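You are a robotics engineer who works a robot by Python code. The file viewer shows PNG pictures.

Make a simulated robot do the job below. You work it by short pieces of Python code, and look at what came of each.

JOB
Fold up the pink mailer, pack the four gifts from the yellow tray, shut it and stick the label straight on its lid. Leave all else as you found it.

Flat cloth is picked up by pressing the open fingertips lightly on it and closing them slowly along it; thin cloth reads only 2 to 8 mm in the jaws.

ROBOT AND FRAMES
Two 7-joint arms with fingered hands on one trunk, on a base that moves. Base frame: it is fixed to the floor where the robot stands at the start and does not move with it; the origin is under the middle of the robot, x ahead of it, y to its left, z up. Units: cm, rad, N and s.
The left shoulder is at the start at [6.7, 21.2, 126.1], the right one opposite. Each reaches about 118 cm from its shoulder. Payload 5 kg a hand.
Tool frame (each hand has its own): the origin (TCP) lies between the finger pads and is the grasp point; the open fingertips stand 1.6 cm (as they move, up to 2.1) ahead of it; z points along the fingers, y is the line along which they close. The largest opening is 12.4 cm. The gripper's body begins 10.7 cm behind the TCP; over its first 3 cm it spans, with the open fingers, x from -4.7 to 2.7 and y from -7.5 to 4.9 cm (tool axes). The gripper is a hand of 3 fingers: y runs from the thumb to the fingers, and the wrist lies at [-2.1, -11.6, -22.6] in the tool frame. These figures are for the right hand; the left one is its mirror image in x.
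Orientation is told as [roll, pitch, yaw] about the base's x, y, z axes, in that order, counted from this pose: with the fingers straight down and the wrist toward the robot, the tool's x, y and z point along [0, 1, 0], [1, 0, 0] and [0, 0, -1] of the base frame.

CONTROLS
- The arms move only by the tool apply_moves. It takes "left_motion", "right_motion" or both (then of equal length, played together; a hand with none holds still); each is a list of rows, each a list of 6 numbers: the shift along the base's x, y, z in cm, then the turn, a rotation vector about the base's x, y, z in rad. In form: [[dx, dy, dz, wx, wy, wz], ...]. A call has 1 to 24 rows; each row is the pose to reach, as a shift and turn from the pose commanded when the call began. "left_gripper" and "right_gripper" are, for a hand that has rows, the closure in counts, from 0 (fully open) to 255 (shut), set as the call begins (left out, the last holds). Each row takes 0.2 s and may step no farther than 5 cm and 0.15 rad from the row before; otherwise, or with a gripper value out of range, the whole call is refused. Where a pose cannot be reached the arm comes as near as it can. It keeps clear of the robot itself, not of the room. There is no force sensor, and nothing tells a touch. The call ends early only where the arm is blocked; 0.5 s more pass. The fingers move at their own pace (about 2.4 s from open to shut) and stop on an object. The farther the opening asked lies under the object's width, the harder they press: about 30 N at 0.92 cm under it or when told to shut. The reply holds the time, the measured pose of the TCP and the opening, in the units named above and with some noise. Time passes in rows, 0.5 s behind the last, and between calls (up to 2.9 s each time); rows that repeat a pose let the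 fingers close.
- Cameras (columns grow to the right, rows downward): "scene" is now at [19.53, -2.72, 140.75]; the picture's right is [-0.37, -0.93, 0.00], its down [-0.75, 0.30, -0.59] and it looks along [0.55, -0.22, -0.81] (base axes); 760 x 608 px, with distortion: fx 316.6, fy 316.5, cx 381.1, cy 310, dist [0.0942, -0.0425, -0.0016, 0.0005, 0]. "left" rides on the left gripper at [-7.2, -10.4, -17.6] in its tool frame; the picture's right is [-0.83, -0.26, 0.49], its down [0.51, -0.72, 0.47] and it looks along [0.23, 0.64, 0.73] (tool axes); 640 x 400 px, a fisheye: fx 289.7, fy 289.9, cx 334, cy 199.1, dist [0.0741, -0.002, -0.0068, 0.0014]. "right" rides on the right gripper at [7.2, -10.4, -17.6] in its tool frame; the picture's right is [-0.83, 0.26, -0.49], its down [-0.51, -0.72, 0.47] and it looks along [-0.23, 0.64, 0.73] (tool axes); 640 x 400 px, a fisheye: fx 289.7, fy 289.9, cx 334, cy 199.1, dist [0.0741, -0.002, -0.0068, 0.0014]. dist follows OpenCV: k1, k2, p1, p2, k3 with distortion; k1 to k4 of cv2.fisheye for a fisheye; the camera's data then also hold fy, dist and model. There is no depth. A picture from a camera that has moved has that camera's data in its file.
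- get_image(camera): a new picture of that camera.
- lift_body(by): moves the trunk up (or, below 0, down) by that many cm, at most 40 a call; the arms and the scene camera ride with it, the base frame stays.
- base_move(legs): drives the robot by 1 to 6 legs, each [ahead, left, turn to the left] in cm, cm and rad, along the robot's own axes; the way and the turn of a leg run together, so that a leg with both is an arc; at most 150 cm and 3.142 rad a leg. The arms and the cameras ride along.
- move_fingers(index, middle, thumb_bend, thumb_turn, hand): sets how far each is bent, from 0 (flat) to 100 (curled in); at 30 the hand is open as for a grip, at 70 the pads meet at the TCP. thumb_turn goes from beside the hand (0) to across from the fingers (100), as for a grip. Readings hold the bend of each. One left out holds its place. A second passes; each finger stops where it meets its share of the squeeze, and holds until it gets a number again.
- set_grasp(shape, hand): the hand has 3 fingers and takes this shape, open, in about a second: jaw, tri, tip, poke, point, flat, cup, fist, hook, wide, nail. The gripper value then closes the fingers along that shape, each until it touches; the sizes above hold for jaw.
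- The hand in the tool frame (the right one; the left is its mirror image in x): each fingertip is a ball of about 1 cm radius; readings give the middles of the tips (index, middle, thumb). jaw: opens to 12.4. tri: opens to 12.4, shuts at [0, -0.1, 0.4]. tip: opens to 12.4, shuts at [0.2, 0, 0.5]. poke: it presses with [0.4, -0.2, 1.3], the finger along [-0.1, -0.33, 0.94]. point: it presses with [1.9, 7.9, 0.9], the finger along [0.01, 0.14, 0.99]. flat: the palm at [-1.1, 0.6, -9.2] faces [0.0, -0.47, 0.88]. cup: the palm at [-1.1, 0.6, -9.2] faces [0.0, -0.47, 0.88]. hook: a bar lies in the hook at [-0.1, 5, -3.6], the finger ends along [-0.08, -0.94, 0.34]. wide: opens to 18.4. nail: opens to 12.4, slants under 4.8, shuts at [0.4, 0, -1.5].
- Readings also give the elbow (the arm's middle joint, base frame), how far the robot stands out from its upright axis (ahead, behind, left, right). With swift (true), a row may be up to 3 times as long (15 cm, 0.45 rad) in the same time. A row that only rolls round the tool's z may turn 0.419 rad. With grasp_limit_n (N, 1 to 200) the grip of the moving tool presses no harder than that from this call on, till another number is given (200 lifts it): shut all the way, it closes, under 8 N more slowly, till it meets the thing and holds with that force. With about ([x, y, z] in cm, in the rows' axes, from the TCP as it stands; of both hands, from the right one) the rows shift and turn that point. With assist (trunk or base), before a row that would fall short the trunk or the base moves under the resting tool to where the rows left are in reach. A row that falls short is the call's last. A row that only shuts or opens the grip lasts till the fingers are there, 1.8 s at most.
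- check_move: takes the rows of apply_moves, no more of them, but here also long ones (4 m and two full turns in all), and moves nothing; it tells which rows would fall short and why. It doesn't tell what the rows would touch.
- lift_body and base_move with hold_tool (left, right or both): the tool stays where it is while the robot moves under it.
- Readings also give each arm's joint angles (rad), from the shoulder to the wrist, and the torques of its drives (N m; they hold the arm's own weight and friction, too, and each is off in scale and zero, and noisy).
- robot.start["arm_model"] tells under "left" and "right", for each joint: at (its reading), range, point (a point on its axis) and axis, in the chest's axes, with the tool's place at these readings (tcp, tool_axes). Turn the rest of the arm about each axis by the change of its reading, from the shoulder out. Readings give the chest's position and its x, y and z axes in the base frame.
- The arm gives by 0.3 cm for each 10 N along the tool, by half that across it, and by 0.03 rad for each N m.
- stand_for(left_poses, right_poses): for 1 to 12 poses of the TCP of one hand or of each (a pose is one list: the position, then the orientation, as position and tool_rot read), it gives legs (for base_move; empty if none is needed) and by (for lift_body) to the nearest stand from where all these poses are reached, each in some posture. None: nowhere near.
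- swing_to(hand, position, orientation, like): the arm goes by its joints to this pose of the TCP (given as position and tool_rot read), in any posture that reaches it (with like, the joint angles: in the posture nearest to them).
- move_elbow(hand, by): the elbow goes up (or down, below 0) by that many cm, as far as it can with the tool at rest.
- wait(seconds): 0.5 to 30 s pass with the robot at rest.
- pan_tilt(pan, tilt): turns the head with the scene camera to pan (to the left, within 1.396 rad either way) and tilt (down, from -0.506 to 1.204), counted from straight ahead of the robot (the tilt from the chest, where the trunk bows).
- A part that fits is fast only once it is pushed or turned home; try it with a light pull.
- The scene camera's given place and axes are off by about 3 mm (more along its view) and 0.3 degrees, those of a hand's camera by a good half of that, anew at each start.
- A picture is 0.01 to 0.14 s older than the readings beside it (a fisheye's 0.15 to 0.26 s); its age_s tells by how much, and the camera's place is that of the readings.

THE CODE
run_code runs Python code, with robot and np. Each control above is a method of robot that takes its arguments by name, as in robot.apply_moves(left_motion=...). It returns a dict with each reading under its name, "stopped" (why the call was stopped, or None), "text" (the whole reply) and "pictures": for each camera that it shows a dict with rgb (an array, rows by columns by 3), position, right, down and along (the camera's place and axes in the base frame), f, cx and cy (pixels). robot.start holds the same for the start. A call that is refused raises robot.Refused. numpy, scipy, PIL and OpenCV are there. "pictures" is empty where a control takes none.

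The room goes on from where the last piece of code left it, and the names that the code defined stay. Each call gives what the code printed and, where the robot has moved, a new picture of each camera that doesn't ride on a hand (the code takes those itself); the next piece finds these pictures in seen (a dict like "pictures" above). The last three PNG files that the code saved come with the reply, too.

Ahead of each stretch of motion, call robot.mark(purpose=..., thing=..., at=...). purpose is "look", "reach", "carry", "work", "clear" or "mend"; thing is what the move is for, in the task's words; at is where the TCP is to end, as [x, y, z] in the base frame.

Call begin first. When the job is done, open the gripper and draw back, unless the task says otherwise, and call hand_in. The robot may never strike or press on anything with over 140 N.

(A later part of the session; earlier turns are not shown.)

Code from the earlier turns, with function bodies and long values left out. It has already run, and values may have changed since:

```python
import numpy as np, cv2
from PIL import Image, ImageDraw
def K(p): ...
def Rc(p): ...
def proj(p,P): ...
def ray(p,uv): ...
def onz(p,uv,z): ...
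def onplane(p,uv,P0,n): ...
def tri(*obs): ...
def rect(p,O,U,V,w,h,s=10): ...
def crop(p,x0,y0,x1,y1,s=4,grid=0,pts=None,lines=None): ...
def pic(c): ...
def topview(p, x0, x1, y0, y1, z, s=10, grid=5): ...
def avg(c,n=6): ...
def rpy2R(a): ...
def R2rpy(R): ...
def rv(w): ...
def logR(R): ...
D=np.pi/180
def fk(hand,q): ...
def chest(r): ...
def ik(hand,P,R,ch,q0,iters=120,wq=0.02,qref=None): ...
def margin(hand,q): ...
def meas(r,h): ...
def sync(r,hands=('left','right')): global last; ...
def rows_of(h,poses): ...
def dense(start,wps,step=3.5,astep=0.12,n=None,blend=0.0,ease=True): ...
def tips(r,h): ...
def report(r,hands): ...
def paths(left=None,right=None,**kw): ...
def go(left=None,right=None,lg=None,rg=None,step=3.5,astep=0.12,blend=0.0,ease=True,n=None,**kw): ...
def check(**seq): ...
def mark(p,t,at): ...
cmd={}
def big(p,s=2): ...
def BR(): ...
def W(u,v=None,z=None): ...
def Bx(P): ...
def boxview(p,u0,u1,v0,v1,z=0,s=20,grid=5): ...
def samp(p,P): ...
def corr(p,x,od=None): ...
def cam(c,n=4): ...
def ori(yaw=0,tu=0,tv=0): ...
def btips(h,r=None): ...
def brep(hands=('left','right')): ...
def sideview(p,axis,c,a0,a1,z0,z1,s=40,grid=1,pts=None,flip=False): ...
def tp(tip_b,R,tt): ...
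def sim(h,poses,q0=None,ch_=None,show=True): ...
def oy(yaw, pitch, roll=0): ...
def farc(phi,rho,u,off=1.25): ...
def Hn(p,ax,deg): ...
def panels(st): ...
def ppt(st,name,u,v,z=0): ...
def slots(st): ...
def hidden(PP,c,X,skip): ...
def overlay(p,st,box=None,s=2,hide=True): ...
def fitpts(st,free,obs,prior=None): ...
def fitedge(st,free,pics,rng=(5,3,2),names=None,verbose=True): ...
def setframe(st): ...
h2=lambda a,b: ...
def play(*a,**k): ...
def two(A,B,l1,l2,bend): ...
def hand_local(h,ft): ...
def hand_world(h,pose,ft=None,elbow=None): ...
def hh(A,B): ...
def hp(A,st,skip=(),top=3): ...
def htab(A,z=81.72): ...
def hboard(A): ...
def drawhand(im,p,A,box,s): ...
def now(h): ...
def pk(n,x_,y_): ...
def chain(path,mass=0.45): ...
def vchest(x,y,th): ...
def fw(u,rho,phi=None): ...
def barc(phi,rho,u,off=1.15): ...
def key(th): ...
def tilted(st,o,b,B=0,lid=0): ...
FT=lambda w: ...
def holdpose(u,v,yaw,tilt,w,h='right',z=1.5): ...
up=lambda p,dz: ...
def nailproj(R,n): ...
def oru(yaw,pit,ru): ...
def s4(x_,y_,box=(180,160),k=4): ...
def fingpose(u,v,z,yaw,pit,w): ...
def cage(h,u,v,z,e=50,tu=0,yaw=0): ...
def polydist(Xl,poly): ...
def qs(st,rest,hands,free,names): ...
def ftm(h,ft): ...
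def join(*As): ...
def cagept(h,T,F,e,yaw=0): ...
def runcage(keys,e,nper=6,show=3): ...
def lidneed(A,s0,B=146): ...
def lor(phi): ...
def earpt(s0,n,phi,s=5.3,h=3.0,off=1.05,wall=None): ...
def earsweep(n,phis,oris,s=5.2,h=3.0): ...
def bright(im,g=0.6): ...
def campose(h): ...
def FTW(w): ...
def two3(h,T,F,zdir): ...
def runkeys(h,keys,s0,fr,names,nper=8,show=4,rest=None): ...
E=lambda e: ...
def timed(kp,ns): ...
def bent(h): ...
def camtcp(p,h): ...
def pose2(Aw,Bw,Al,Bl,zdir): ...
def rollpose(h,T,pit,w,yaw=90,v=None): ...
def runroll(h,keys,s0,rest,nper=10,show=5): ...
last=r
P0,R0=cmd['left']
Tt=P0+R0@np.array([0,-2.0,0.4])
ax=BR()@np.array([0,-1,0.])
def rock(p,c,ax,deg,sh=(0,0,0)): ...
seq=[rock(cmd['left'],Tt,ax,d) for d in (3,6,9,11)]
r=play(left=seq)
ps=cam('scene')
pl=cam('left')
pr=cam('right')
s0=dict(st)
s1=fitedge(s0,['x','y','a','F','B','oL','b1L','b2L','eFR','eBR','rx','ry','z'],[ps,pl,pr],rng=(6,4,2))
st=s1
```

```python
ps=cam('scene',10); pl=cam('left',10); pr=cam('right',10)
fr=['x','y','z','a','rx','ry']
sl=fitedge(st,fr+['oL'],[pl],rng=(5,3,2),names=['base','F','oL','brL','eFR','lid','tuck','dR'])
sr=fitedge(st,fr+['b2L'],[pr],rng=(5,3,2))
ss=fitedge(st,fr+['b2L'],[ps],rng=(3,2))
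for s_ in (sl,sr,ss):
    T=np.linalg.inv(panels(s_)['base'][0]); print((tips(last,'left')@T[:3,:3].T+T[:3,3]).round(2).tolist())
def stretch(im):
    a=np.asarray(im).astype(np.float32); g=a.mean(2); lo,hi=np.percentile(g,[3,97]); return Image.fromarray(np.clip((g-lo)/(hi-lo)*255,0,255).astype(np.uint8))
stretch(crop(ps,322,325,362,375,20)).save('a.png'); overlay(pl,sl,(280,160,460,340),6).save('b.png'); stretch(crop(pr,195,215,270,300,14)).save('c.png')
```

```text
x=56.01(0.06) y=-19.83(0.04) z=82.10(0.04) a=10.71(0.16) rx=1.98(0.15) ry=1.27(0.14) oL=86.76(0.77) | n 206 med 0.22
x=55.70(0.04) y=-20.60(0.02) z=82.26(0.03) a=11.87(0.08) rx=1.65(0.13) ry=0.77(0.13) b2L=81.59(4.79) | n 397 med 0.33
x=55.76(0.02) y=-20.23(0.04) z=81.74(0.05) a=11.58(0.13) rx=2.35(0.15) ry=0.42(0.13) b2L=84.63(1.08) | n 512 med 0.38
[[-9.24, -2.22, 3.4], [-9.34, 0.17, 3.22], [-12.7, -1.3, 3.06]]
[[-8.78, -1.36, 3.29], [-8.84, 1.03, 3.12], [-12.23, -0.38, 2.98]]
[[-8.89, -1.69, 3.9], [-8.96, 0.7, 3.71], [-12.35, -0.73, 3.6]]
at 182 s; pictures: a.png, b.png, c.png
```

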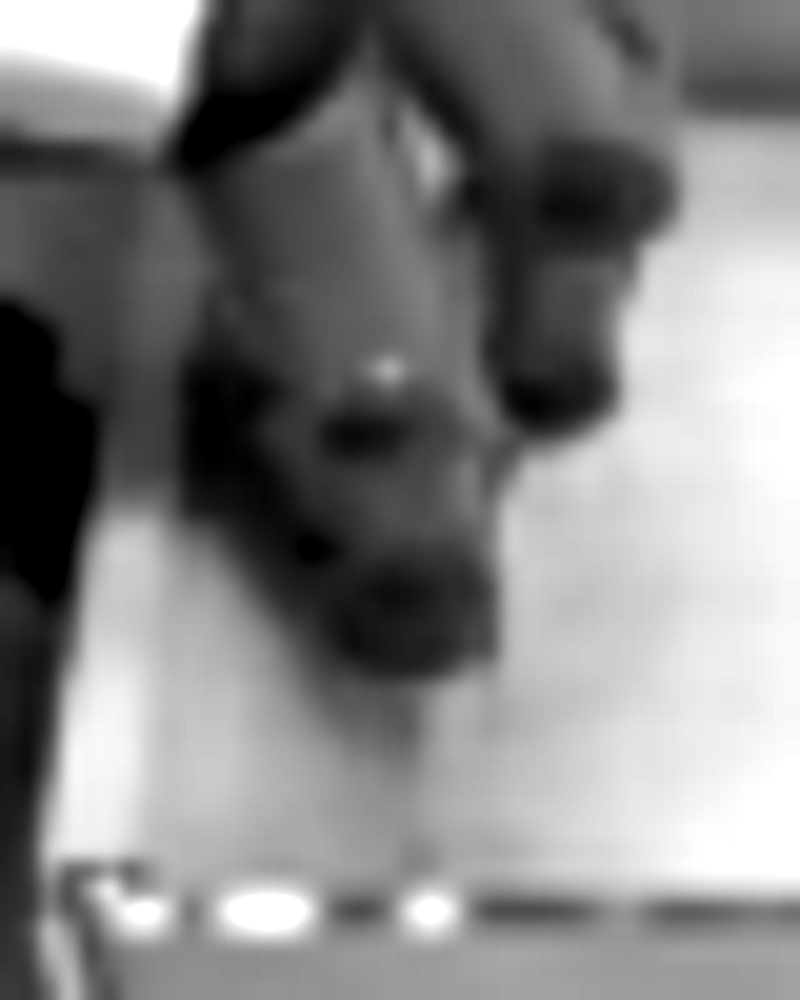

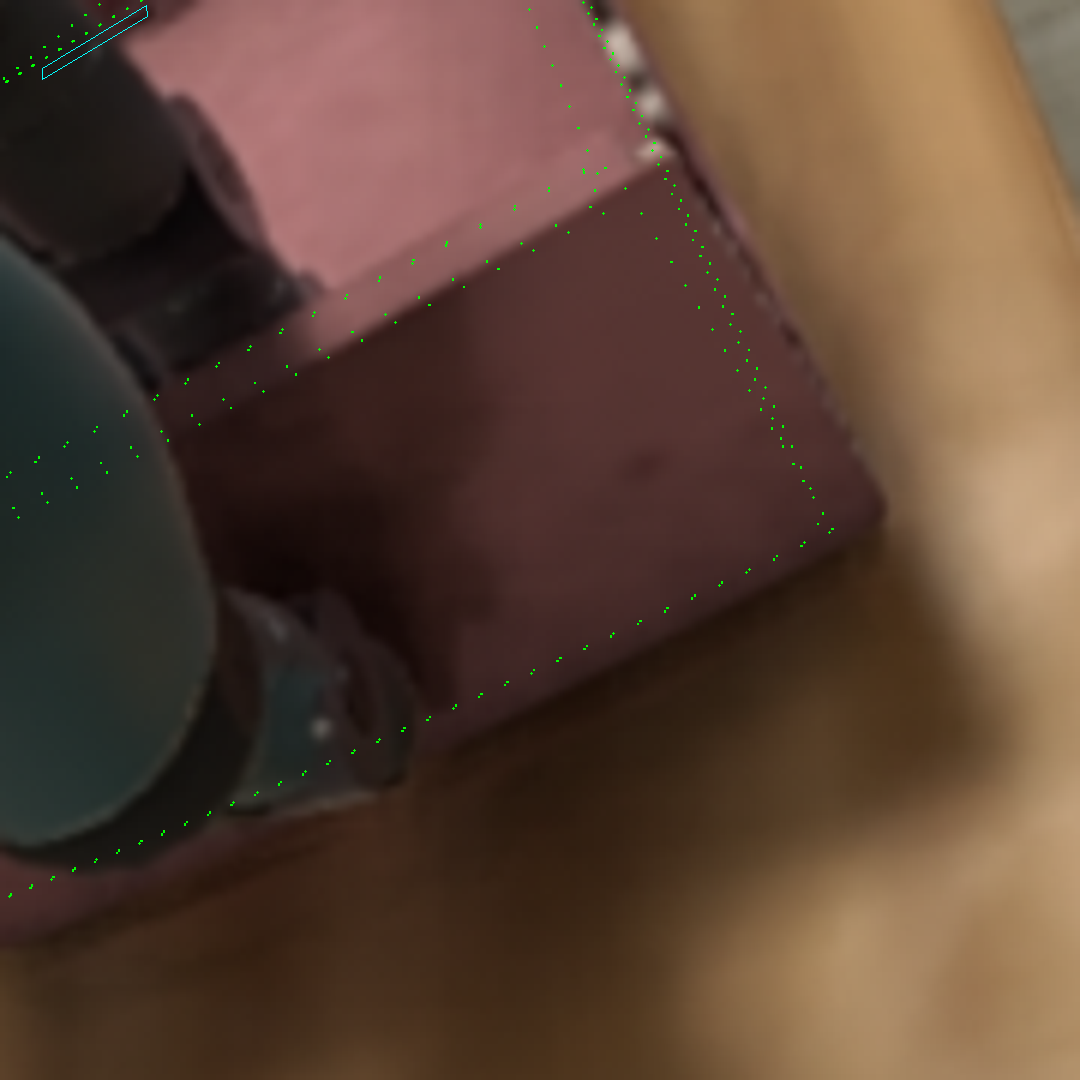

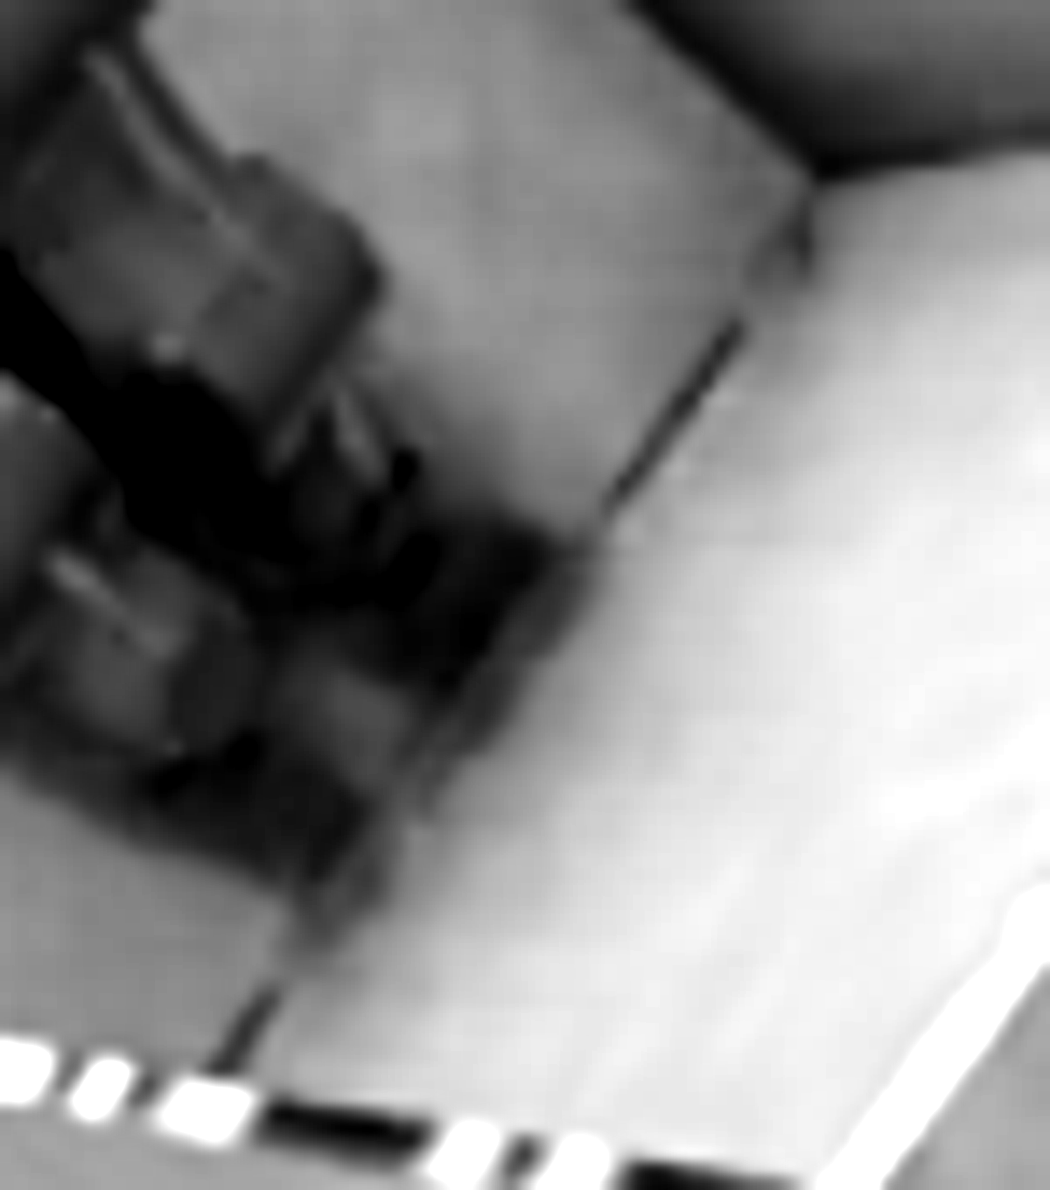

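```python
T=panels(sr)['base'][0]; Ti=np.linalg.inv(T)
def px(x,y): return np.array([195+x/14-.5,215+y/14-.5])
c=Ti[:3]@np.r_[pr['position'],1]; print('cam',c.round(1))
for nm,uv,v in [('d1',px(742,325),5.5),('d2',px(605,510),2.35),('d3',px(275,992),-2.35),('corner',px(815,180),7.33)]:
    d=Ti[:3,:3]@ray(pr,uv)
    print(nm,'z=0:',(c+d*(-c[2]/d[2])).round(2),'v:',(c+d*((v-c[1])/d[1])).round(2))
def mk(b1,b2): s=dict(sr); s['b1L']=b1; s['b2L']=b2; s['oL']=90; return s
box=(150,185,290,320)
im=crop(pr,*box,8); d=ImageDraw.Draw(im)
for (b1,b2),col in [((90,90),(0,255,0)),((85,85),(255,255,0)),((80,82),(0,255,255))]:
    X=panels(mk(b1,b2))['iL'][1]
    for i in range(4):
        for q in proj(pr,np.linspace(X[i],X[(i+1)%4],25)):
            a,b=(q+.5-box[:2])*8; d.ellipse([a-1,b-1,a+1,b+1],fill=col)
for X in slots(sr)[:2]:
    d.line([tuple(x) for x in (proj(pr,X)+.5-box[:2])*8],fill=(255,255,255))
im.save('a.png'); overlay(pr,sr,(100,120,420,400),4).save('b.png')
```

```text
cam [ 24.5 -11.3  15.7]
d1 z=0: [-9.4   5.31  0.  ] v: [-9.8   5.5  -0.18]
d2 z=0: [-9.63  2.98  0.  ] v: [-8.13  2.35  0.69]
d3 z=0: [-9.83 -2.65  0.  ] v: [-11.02  -2.35  -0.55]
corner z=0: [-9.91  7.3   0.  ] v: [-9.97  7.33 -0.03]
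at 182 s; pictures: a.png, b.png
```

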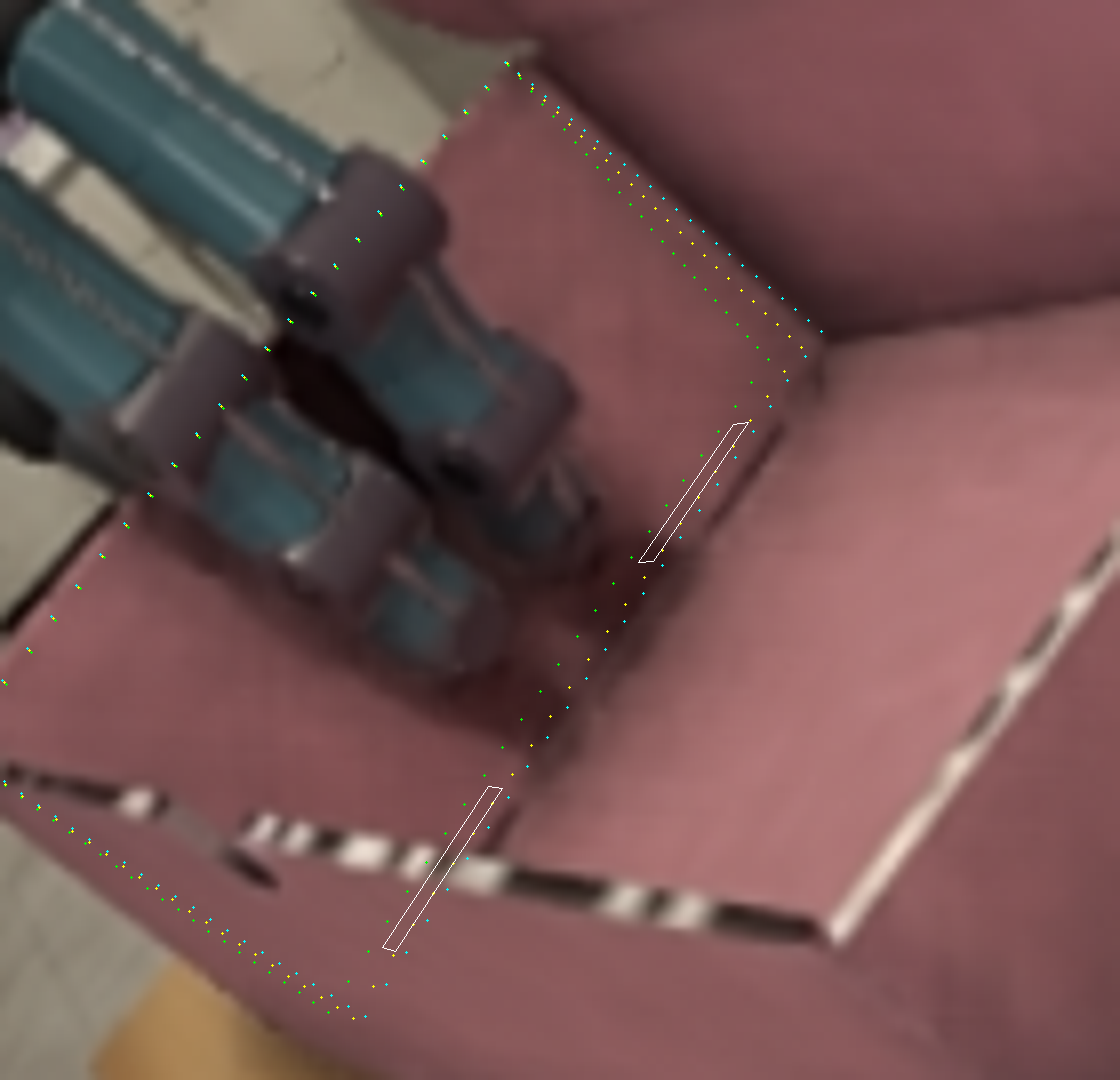

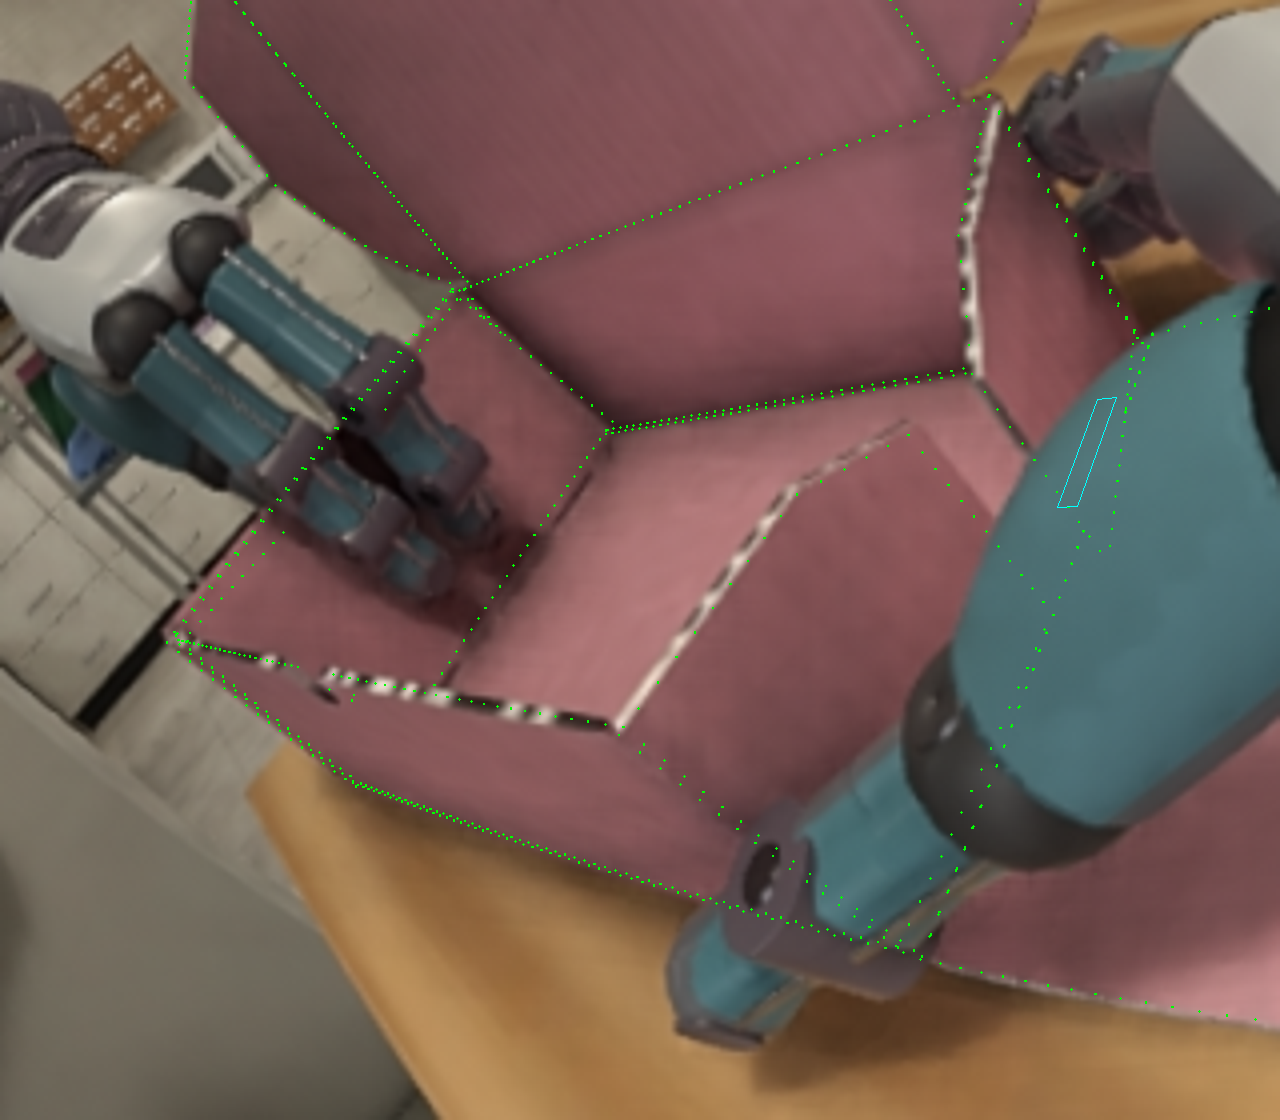

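```python
mark('work','left side wall of the pink mailer',cmd['left'][0])
r=play(left=[cmd['left']],lg=255,grasp_limit_n=200); brep(('left',))
print([l for l in r['text'].split('\n') if not l.startswith(('left','right','trunk','robot','stands','chest','head'))])
ps=cam('scene'); pl=cam('left'); pr=cam('right')
crop(ps,270,200,510,420,5).save('a.png'); big(pl,2).save('b.png'); crop(pr,130,180,290,320,8).save('c.png')
print(bent('left'))
```

```text
left P [ 44.95 -23.59  86.13] rpy [ -0.5 -10.9  12.8] err [-0.12 -0.16  0.04] [-0.3  0.   0.3] w 0.0 elb [  5. -62. 102.] marg 0.53
left TCP [-11.14  -0.81   4.21] cmd [-10.99  -0.67   4.17] tips [[-10.1, -1.83, 3.77], [-10.12, 0.64, 3.81], [-12.35, -0.63, 3.6]] tool [[-1.03, 0.92, 0.63], [1.44, 0.95, 0.58], [0.2, -1.3, 0.37]] bend [68.0, 69.0, 70.0, 100.0]
['time: 183.2']
[[-10.0, -1.9, 3.9], [-10.0, 0.6, 3.9], [-12.2, -0.7, 3.6]]
at 183 s; pictures: scene, a.png, b.png, c.png
```

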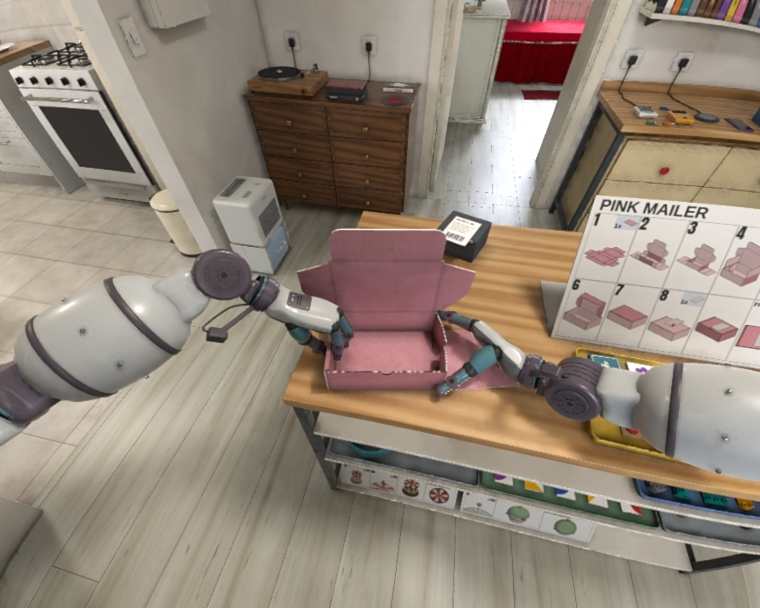

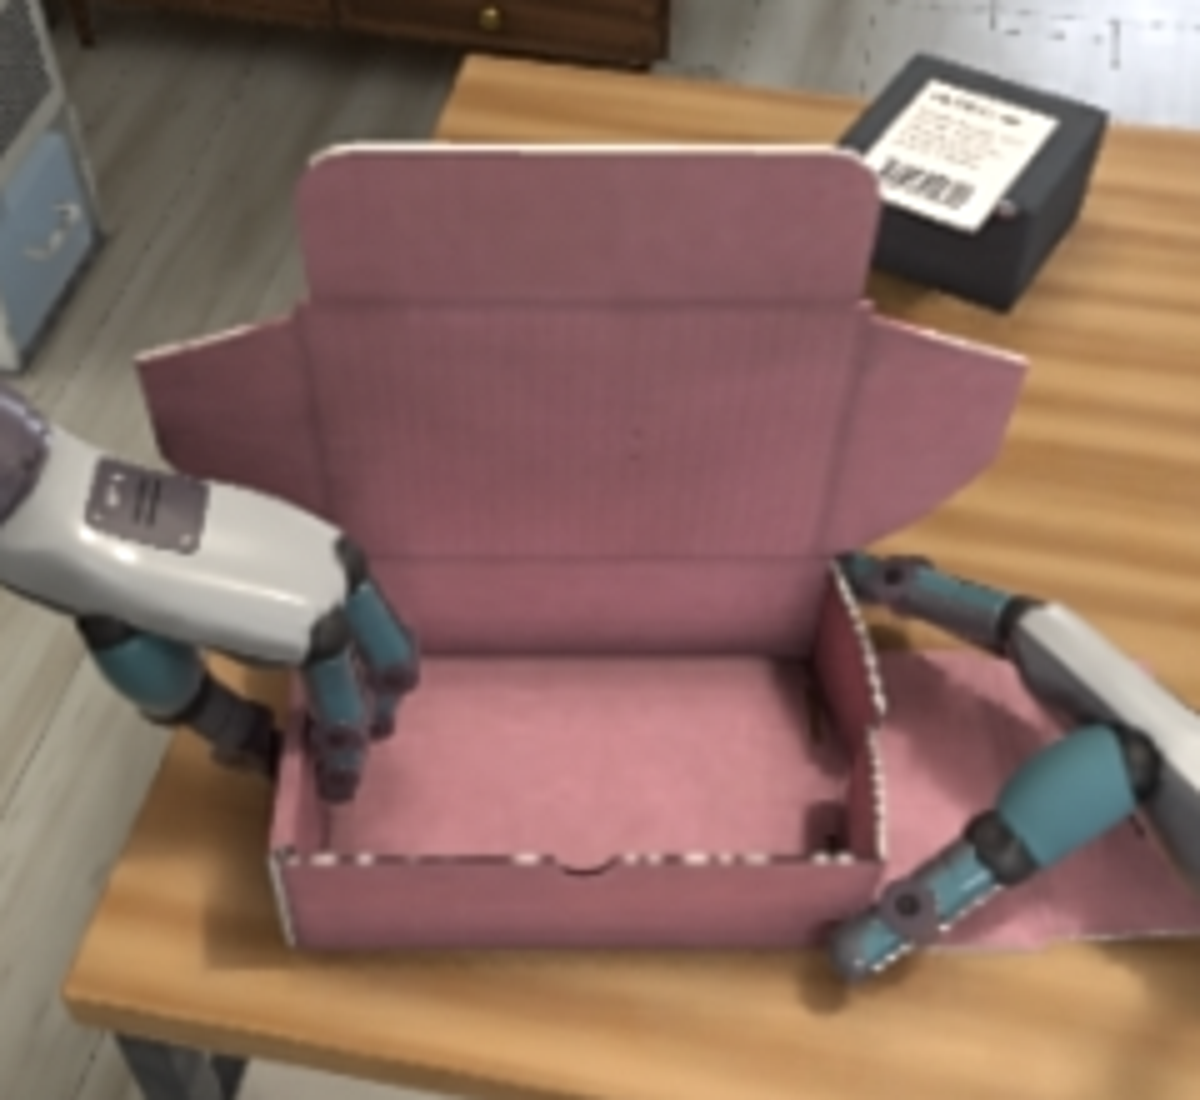

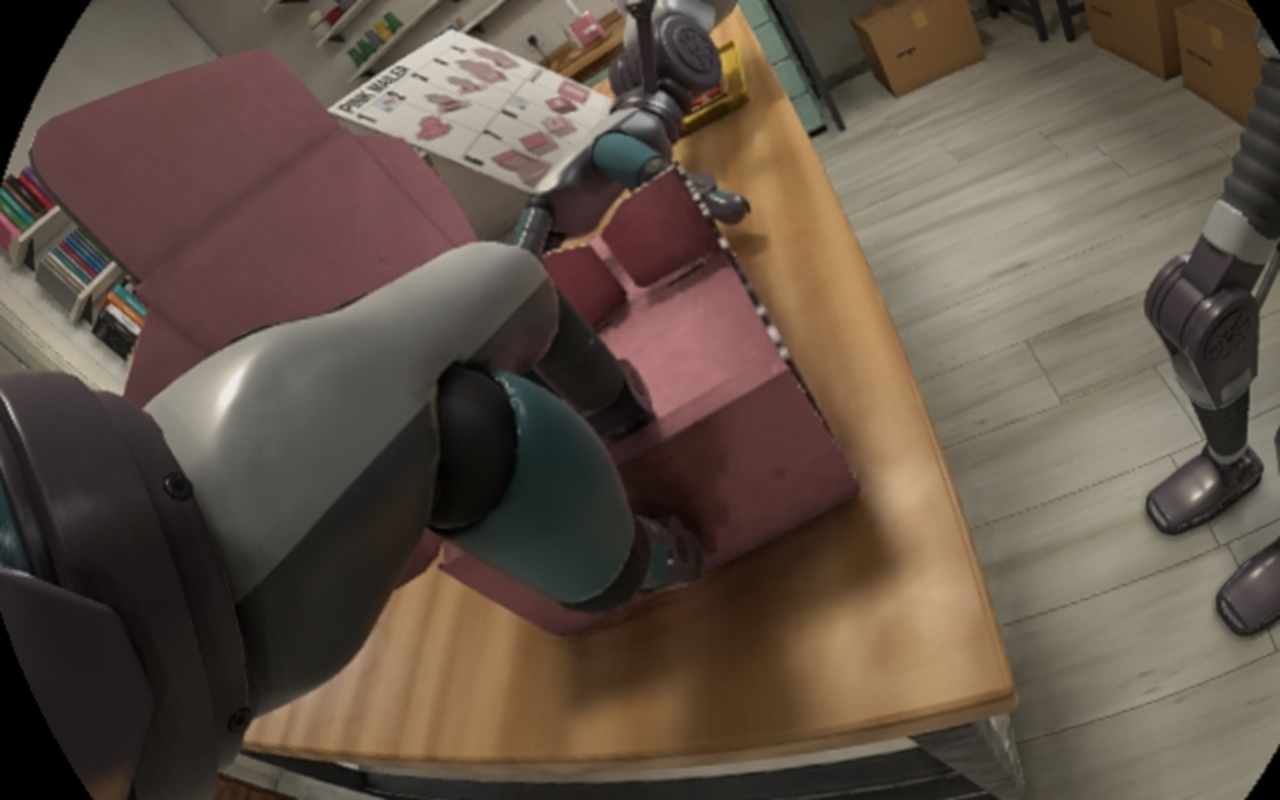

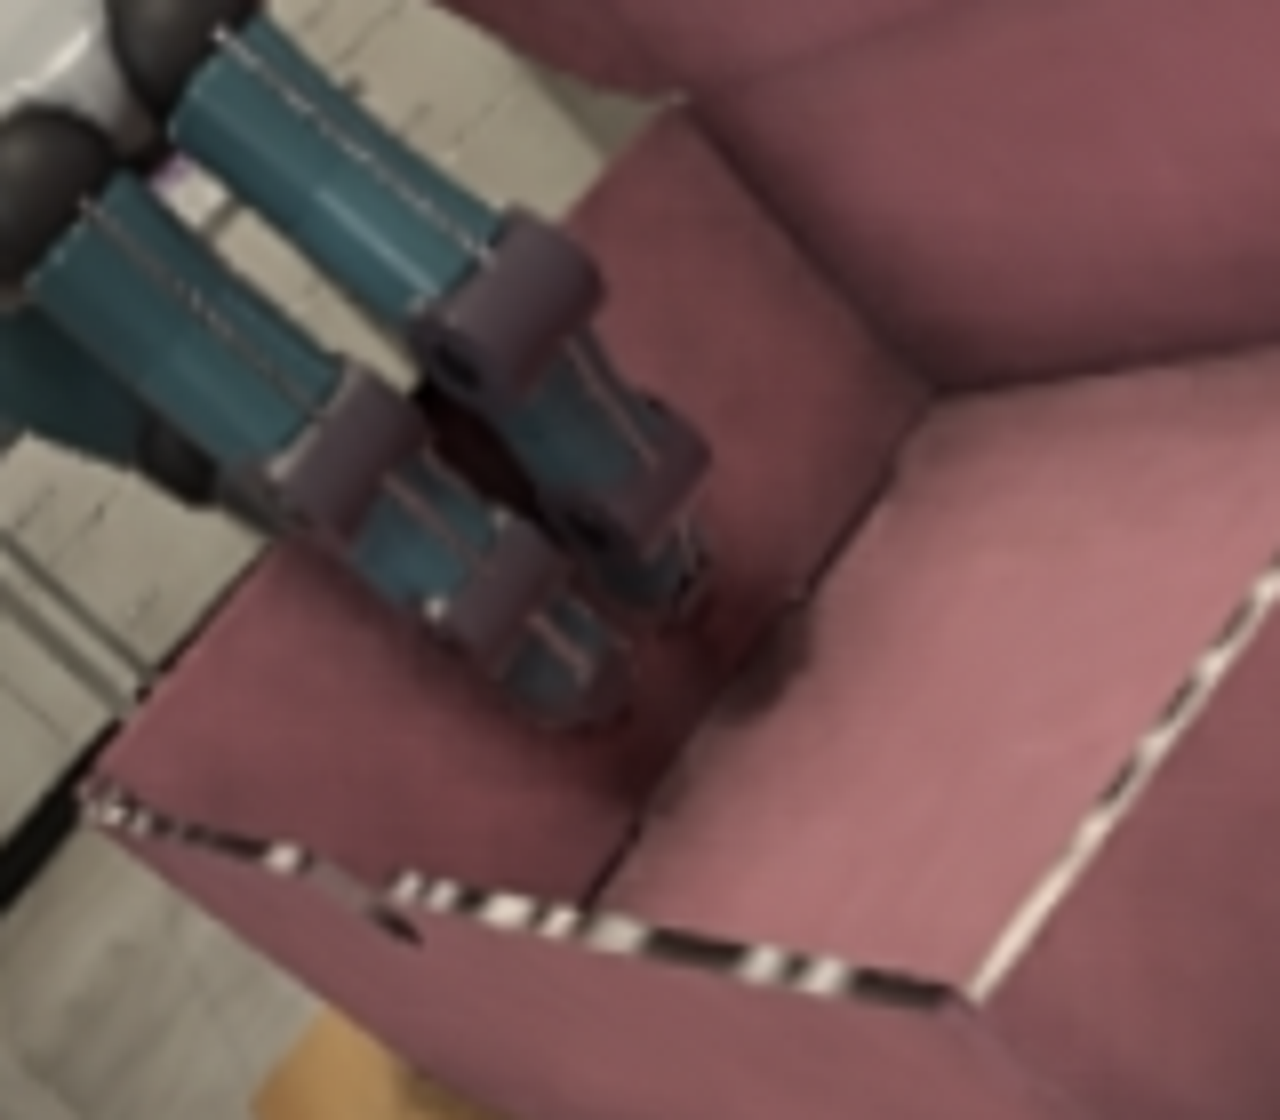

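```python
print(r['text'][-700:]); print([k for k in r.keys()])
s0=dict(st); s0['b2L']=95; s0['b1L']=85; s0['B']=91
s1=fitedge(s0,['x','y','a','F','B','oL','b1L','b2L','eFR','eBR','rx','ry','z','lid'],[ps,pl,pr],rng=(6,4,2))
overlay(ps,s1,(270,200,510,420),5).save('a.png'); bright(crop(pl,280,160,460,340,6)).save('b.png'); overlay(pr,s1,(130,180,290,320),8).save('c.png')
```

```text
848]
right_gripper_width: 16.95
right_shape: fingers
right_bend: [12.0, 15.0, 19.0, 93.0]
right_fingertips: [[1.31, 10.01, -1.21], [-1.56, 10.24, -0.25], [1.18, -8.31, -0.22]]
right_joint angles: [1.325, 1.175, -1.604, 2.012, 1.201, 0.202, 1.038]
right_joint torques: [30.9, 11.2, 11.0, 5.96, -0.56, 1.32, -0.39]
right_elbow: [124.72, -42.63, 112.01]
left joints allow a turn about the tool's z of: [2.793, -2.269]
trunk travel left (down, up): [-45.3, 11.1]
robot x, y, heading: [66.37, -77.93, 1.765]
stands out: [69.6, 26.0, 66.5, 72.1]
chest position: [65.51, -73.21, 126.86]
chest axes: [[-0.1748, 0.8863, -0.4288], [-0.9811, -0.1936, 0.0], [-0.083, 0.4207, 0.9034]]
head pan, tilt: [0.0, 0.852]
['stopped', 'text', 'time', 'left_position', 'left_tool_rot', 'left_gripper_width', 'left_shape', 'left_bend', 'left_fingertips', 'left_joint angles', 'left_joint torques', 'left_elbow', 'right_position', 'right_tool_rot', 'right_gripper_width', 'right_shape', 'right_bend', 'right_fingertips', 'right_joint angles', 'right_joint torques', 'right_elbow', "left joints allow a turn about the tool's z of", 'trunk travel left (down, up)', 'robot x, y, heading', 'stands out', 'chest position', 'chest axes', 'head pan, tilt', 'pictures']
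x=55.64(0.02) y=-20.75(0.02) a=11.88(0.06) F=90.26(0.28) B=91.32(0.24) oL=89.61(0.26) b1L=57.69(4.98) b2L=117.80(4.63) eFR=86.57(0.47) eBR=79.05(0.62) rx=0.92(0.13) ry=0.84(0.07) z=82.17(0.02) lid=-1.12(0.36) | n 1138 med 0.43
at 183 s; pictures: a.png, b.png, c.png
```

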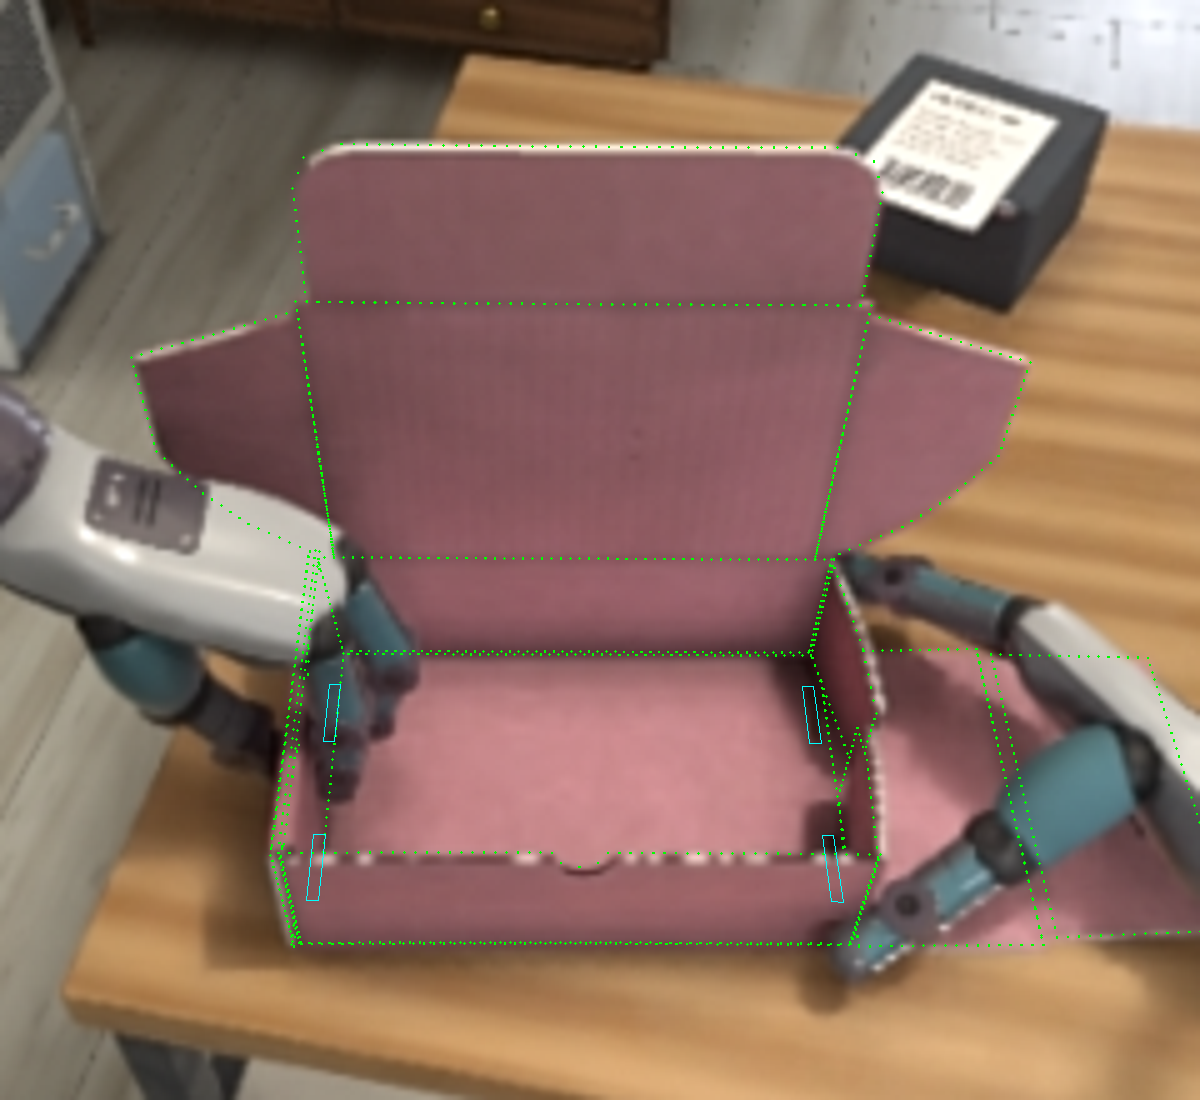

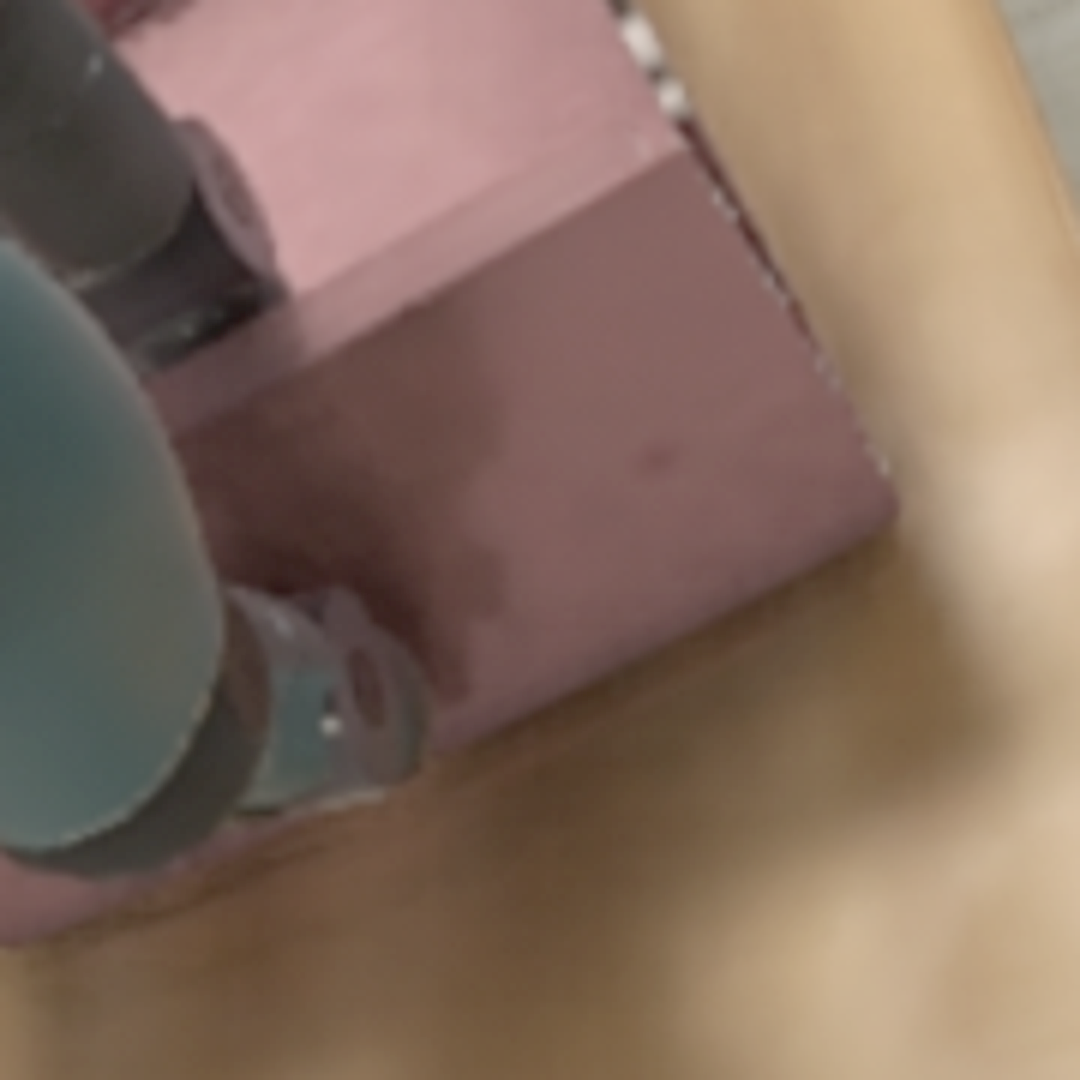

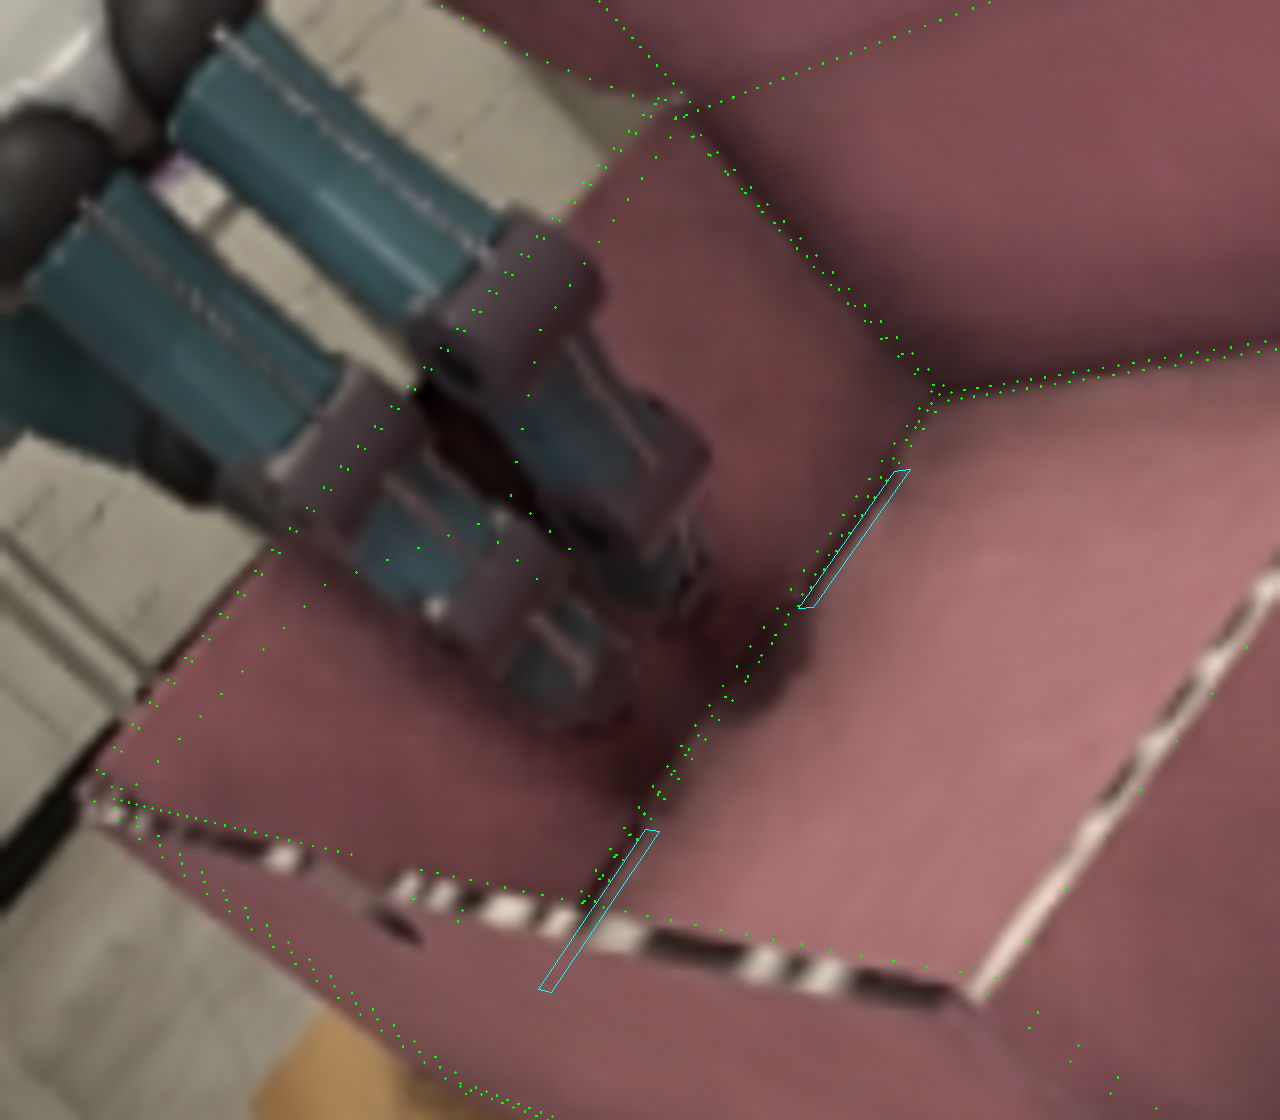

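```python
st=s1; setframe(st)
P0,R0=cmd['left']; Tt=P0+R0@np.array([0,-0.15,0.5])
seq=[rock(cmd['left'],Tt,ax,-d,(0,0,-z)) for d,z in ((3.5,.3),(7,.55),(10.5,.8),(13,.95))]
mark('work','left side wall of the pink mailer',seq[-1][0])
r=play(left=seq); brep(('left',))
print([l for l in r['text'].split('\n') if not l.startswith(('left','right','trunk','robot','stands','chest','head'))])
ps=cam('scene'); pl=cam('left'); pr=cam('right')
crop(ps,270,200,510,420,5).save('a.png'); bright(crop(pl,280,160,460,340,6)).save('b.png'); crop(pr,130,180,290,320,8).save('c.png')
s1=fitedge(st,['x','y','a','F','B','oL','b1L','b2L','eFR','eBR','rx','ry','z','lid'],[ps,pl,pr],rng=(6,4,2))
```

```text
left P [ 45.19 -23.83  85.67] rpy [ 0.3  1.6 12.8] err [ 0.01 -0.43  0.55] [ 0.3 -0.3  0.3] w 0.0 elb [  6. -58. 103.] marg 0.5
left TCP [-10.86  -0.86   3.75] cmd [-10.78  -0.44   3.2 ] tips [[-9.98, -1.6, 3.1], [-9.95, 0.6, 3.15], [-12.22, -0.7, 3.29]] tool [[-0.76, 0.89, 0.62], [1.44, 0.95, 0.58], [0.18, -1.34, 0.5]] bend [69.0, 69.0, 70.0, 100.0]
['time: 184.5']
x=55.73(0.02) y=-20.85(0.02) a=12.10(0.06) F=89.38(0.23) B=91.72(0.23) oL=89.47(0.25) b1L=57.59(5.18) b2L=114.63(4.82) eFR=85.93(0.56) eBR=80.22(0.54) rx=1.20(0.14) ry=0.28(0.07) z=82.04(0.02) lid=-1.62(0.35) | n 1135 med 0.34
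at 184 s; pictures: scene, a.png, b.png, c.png
```

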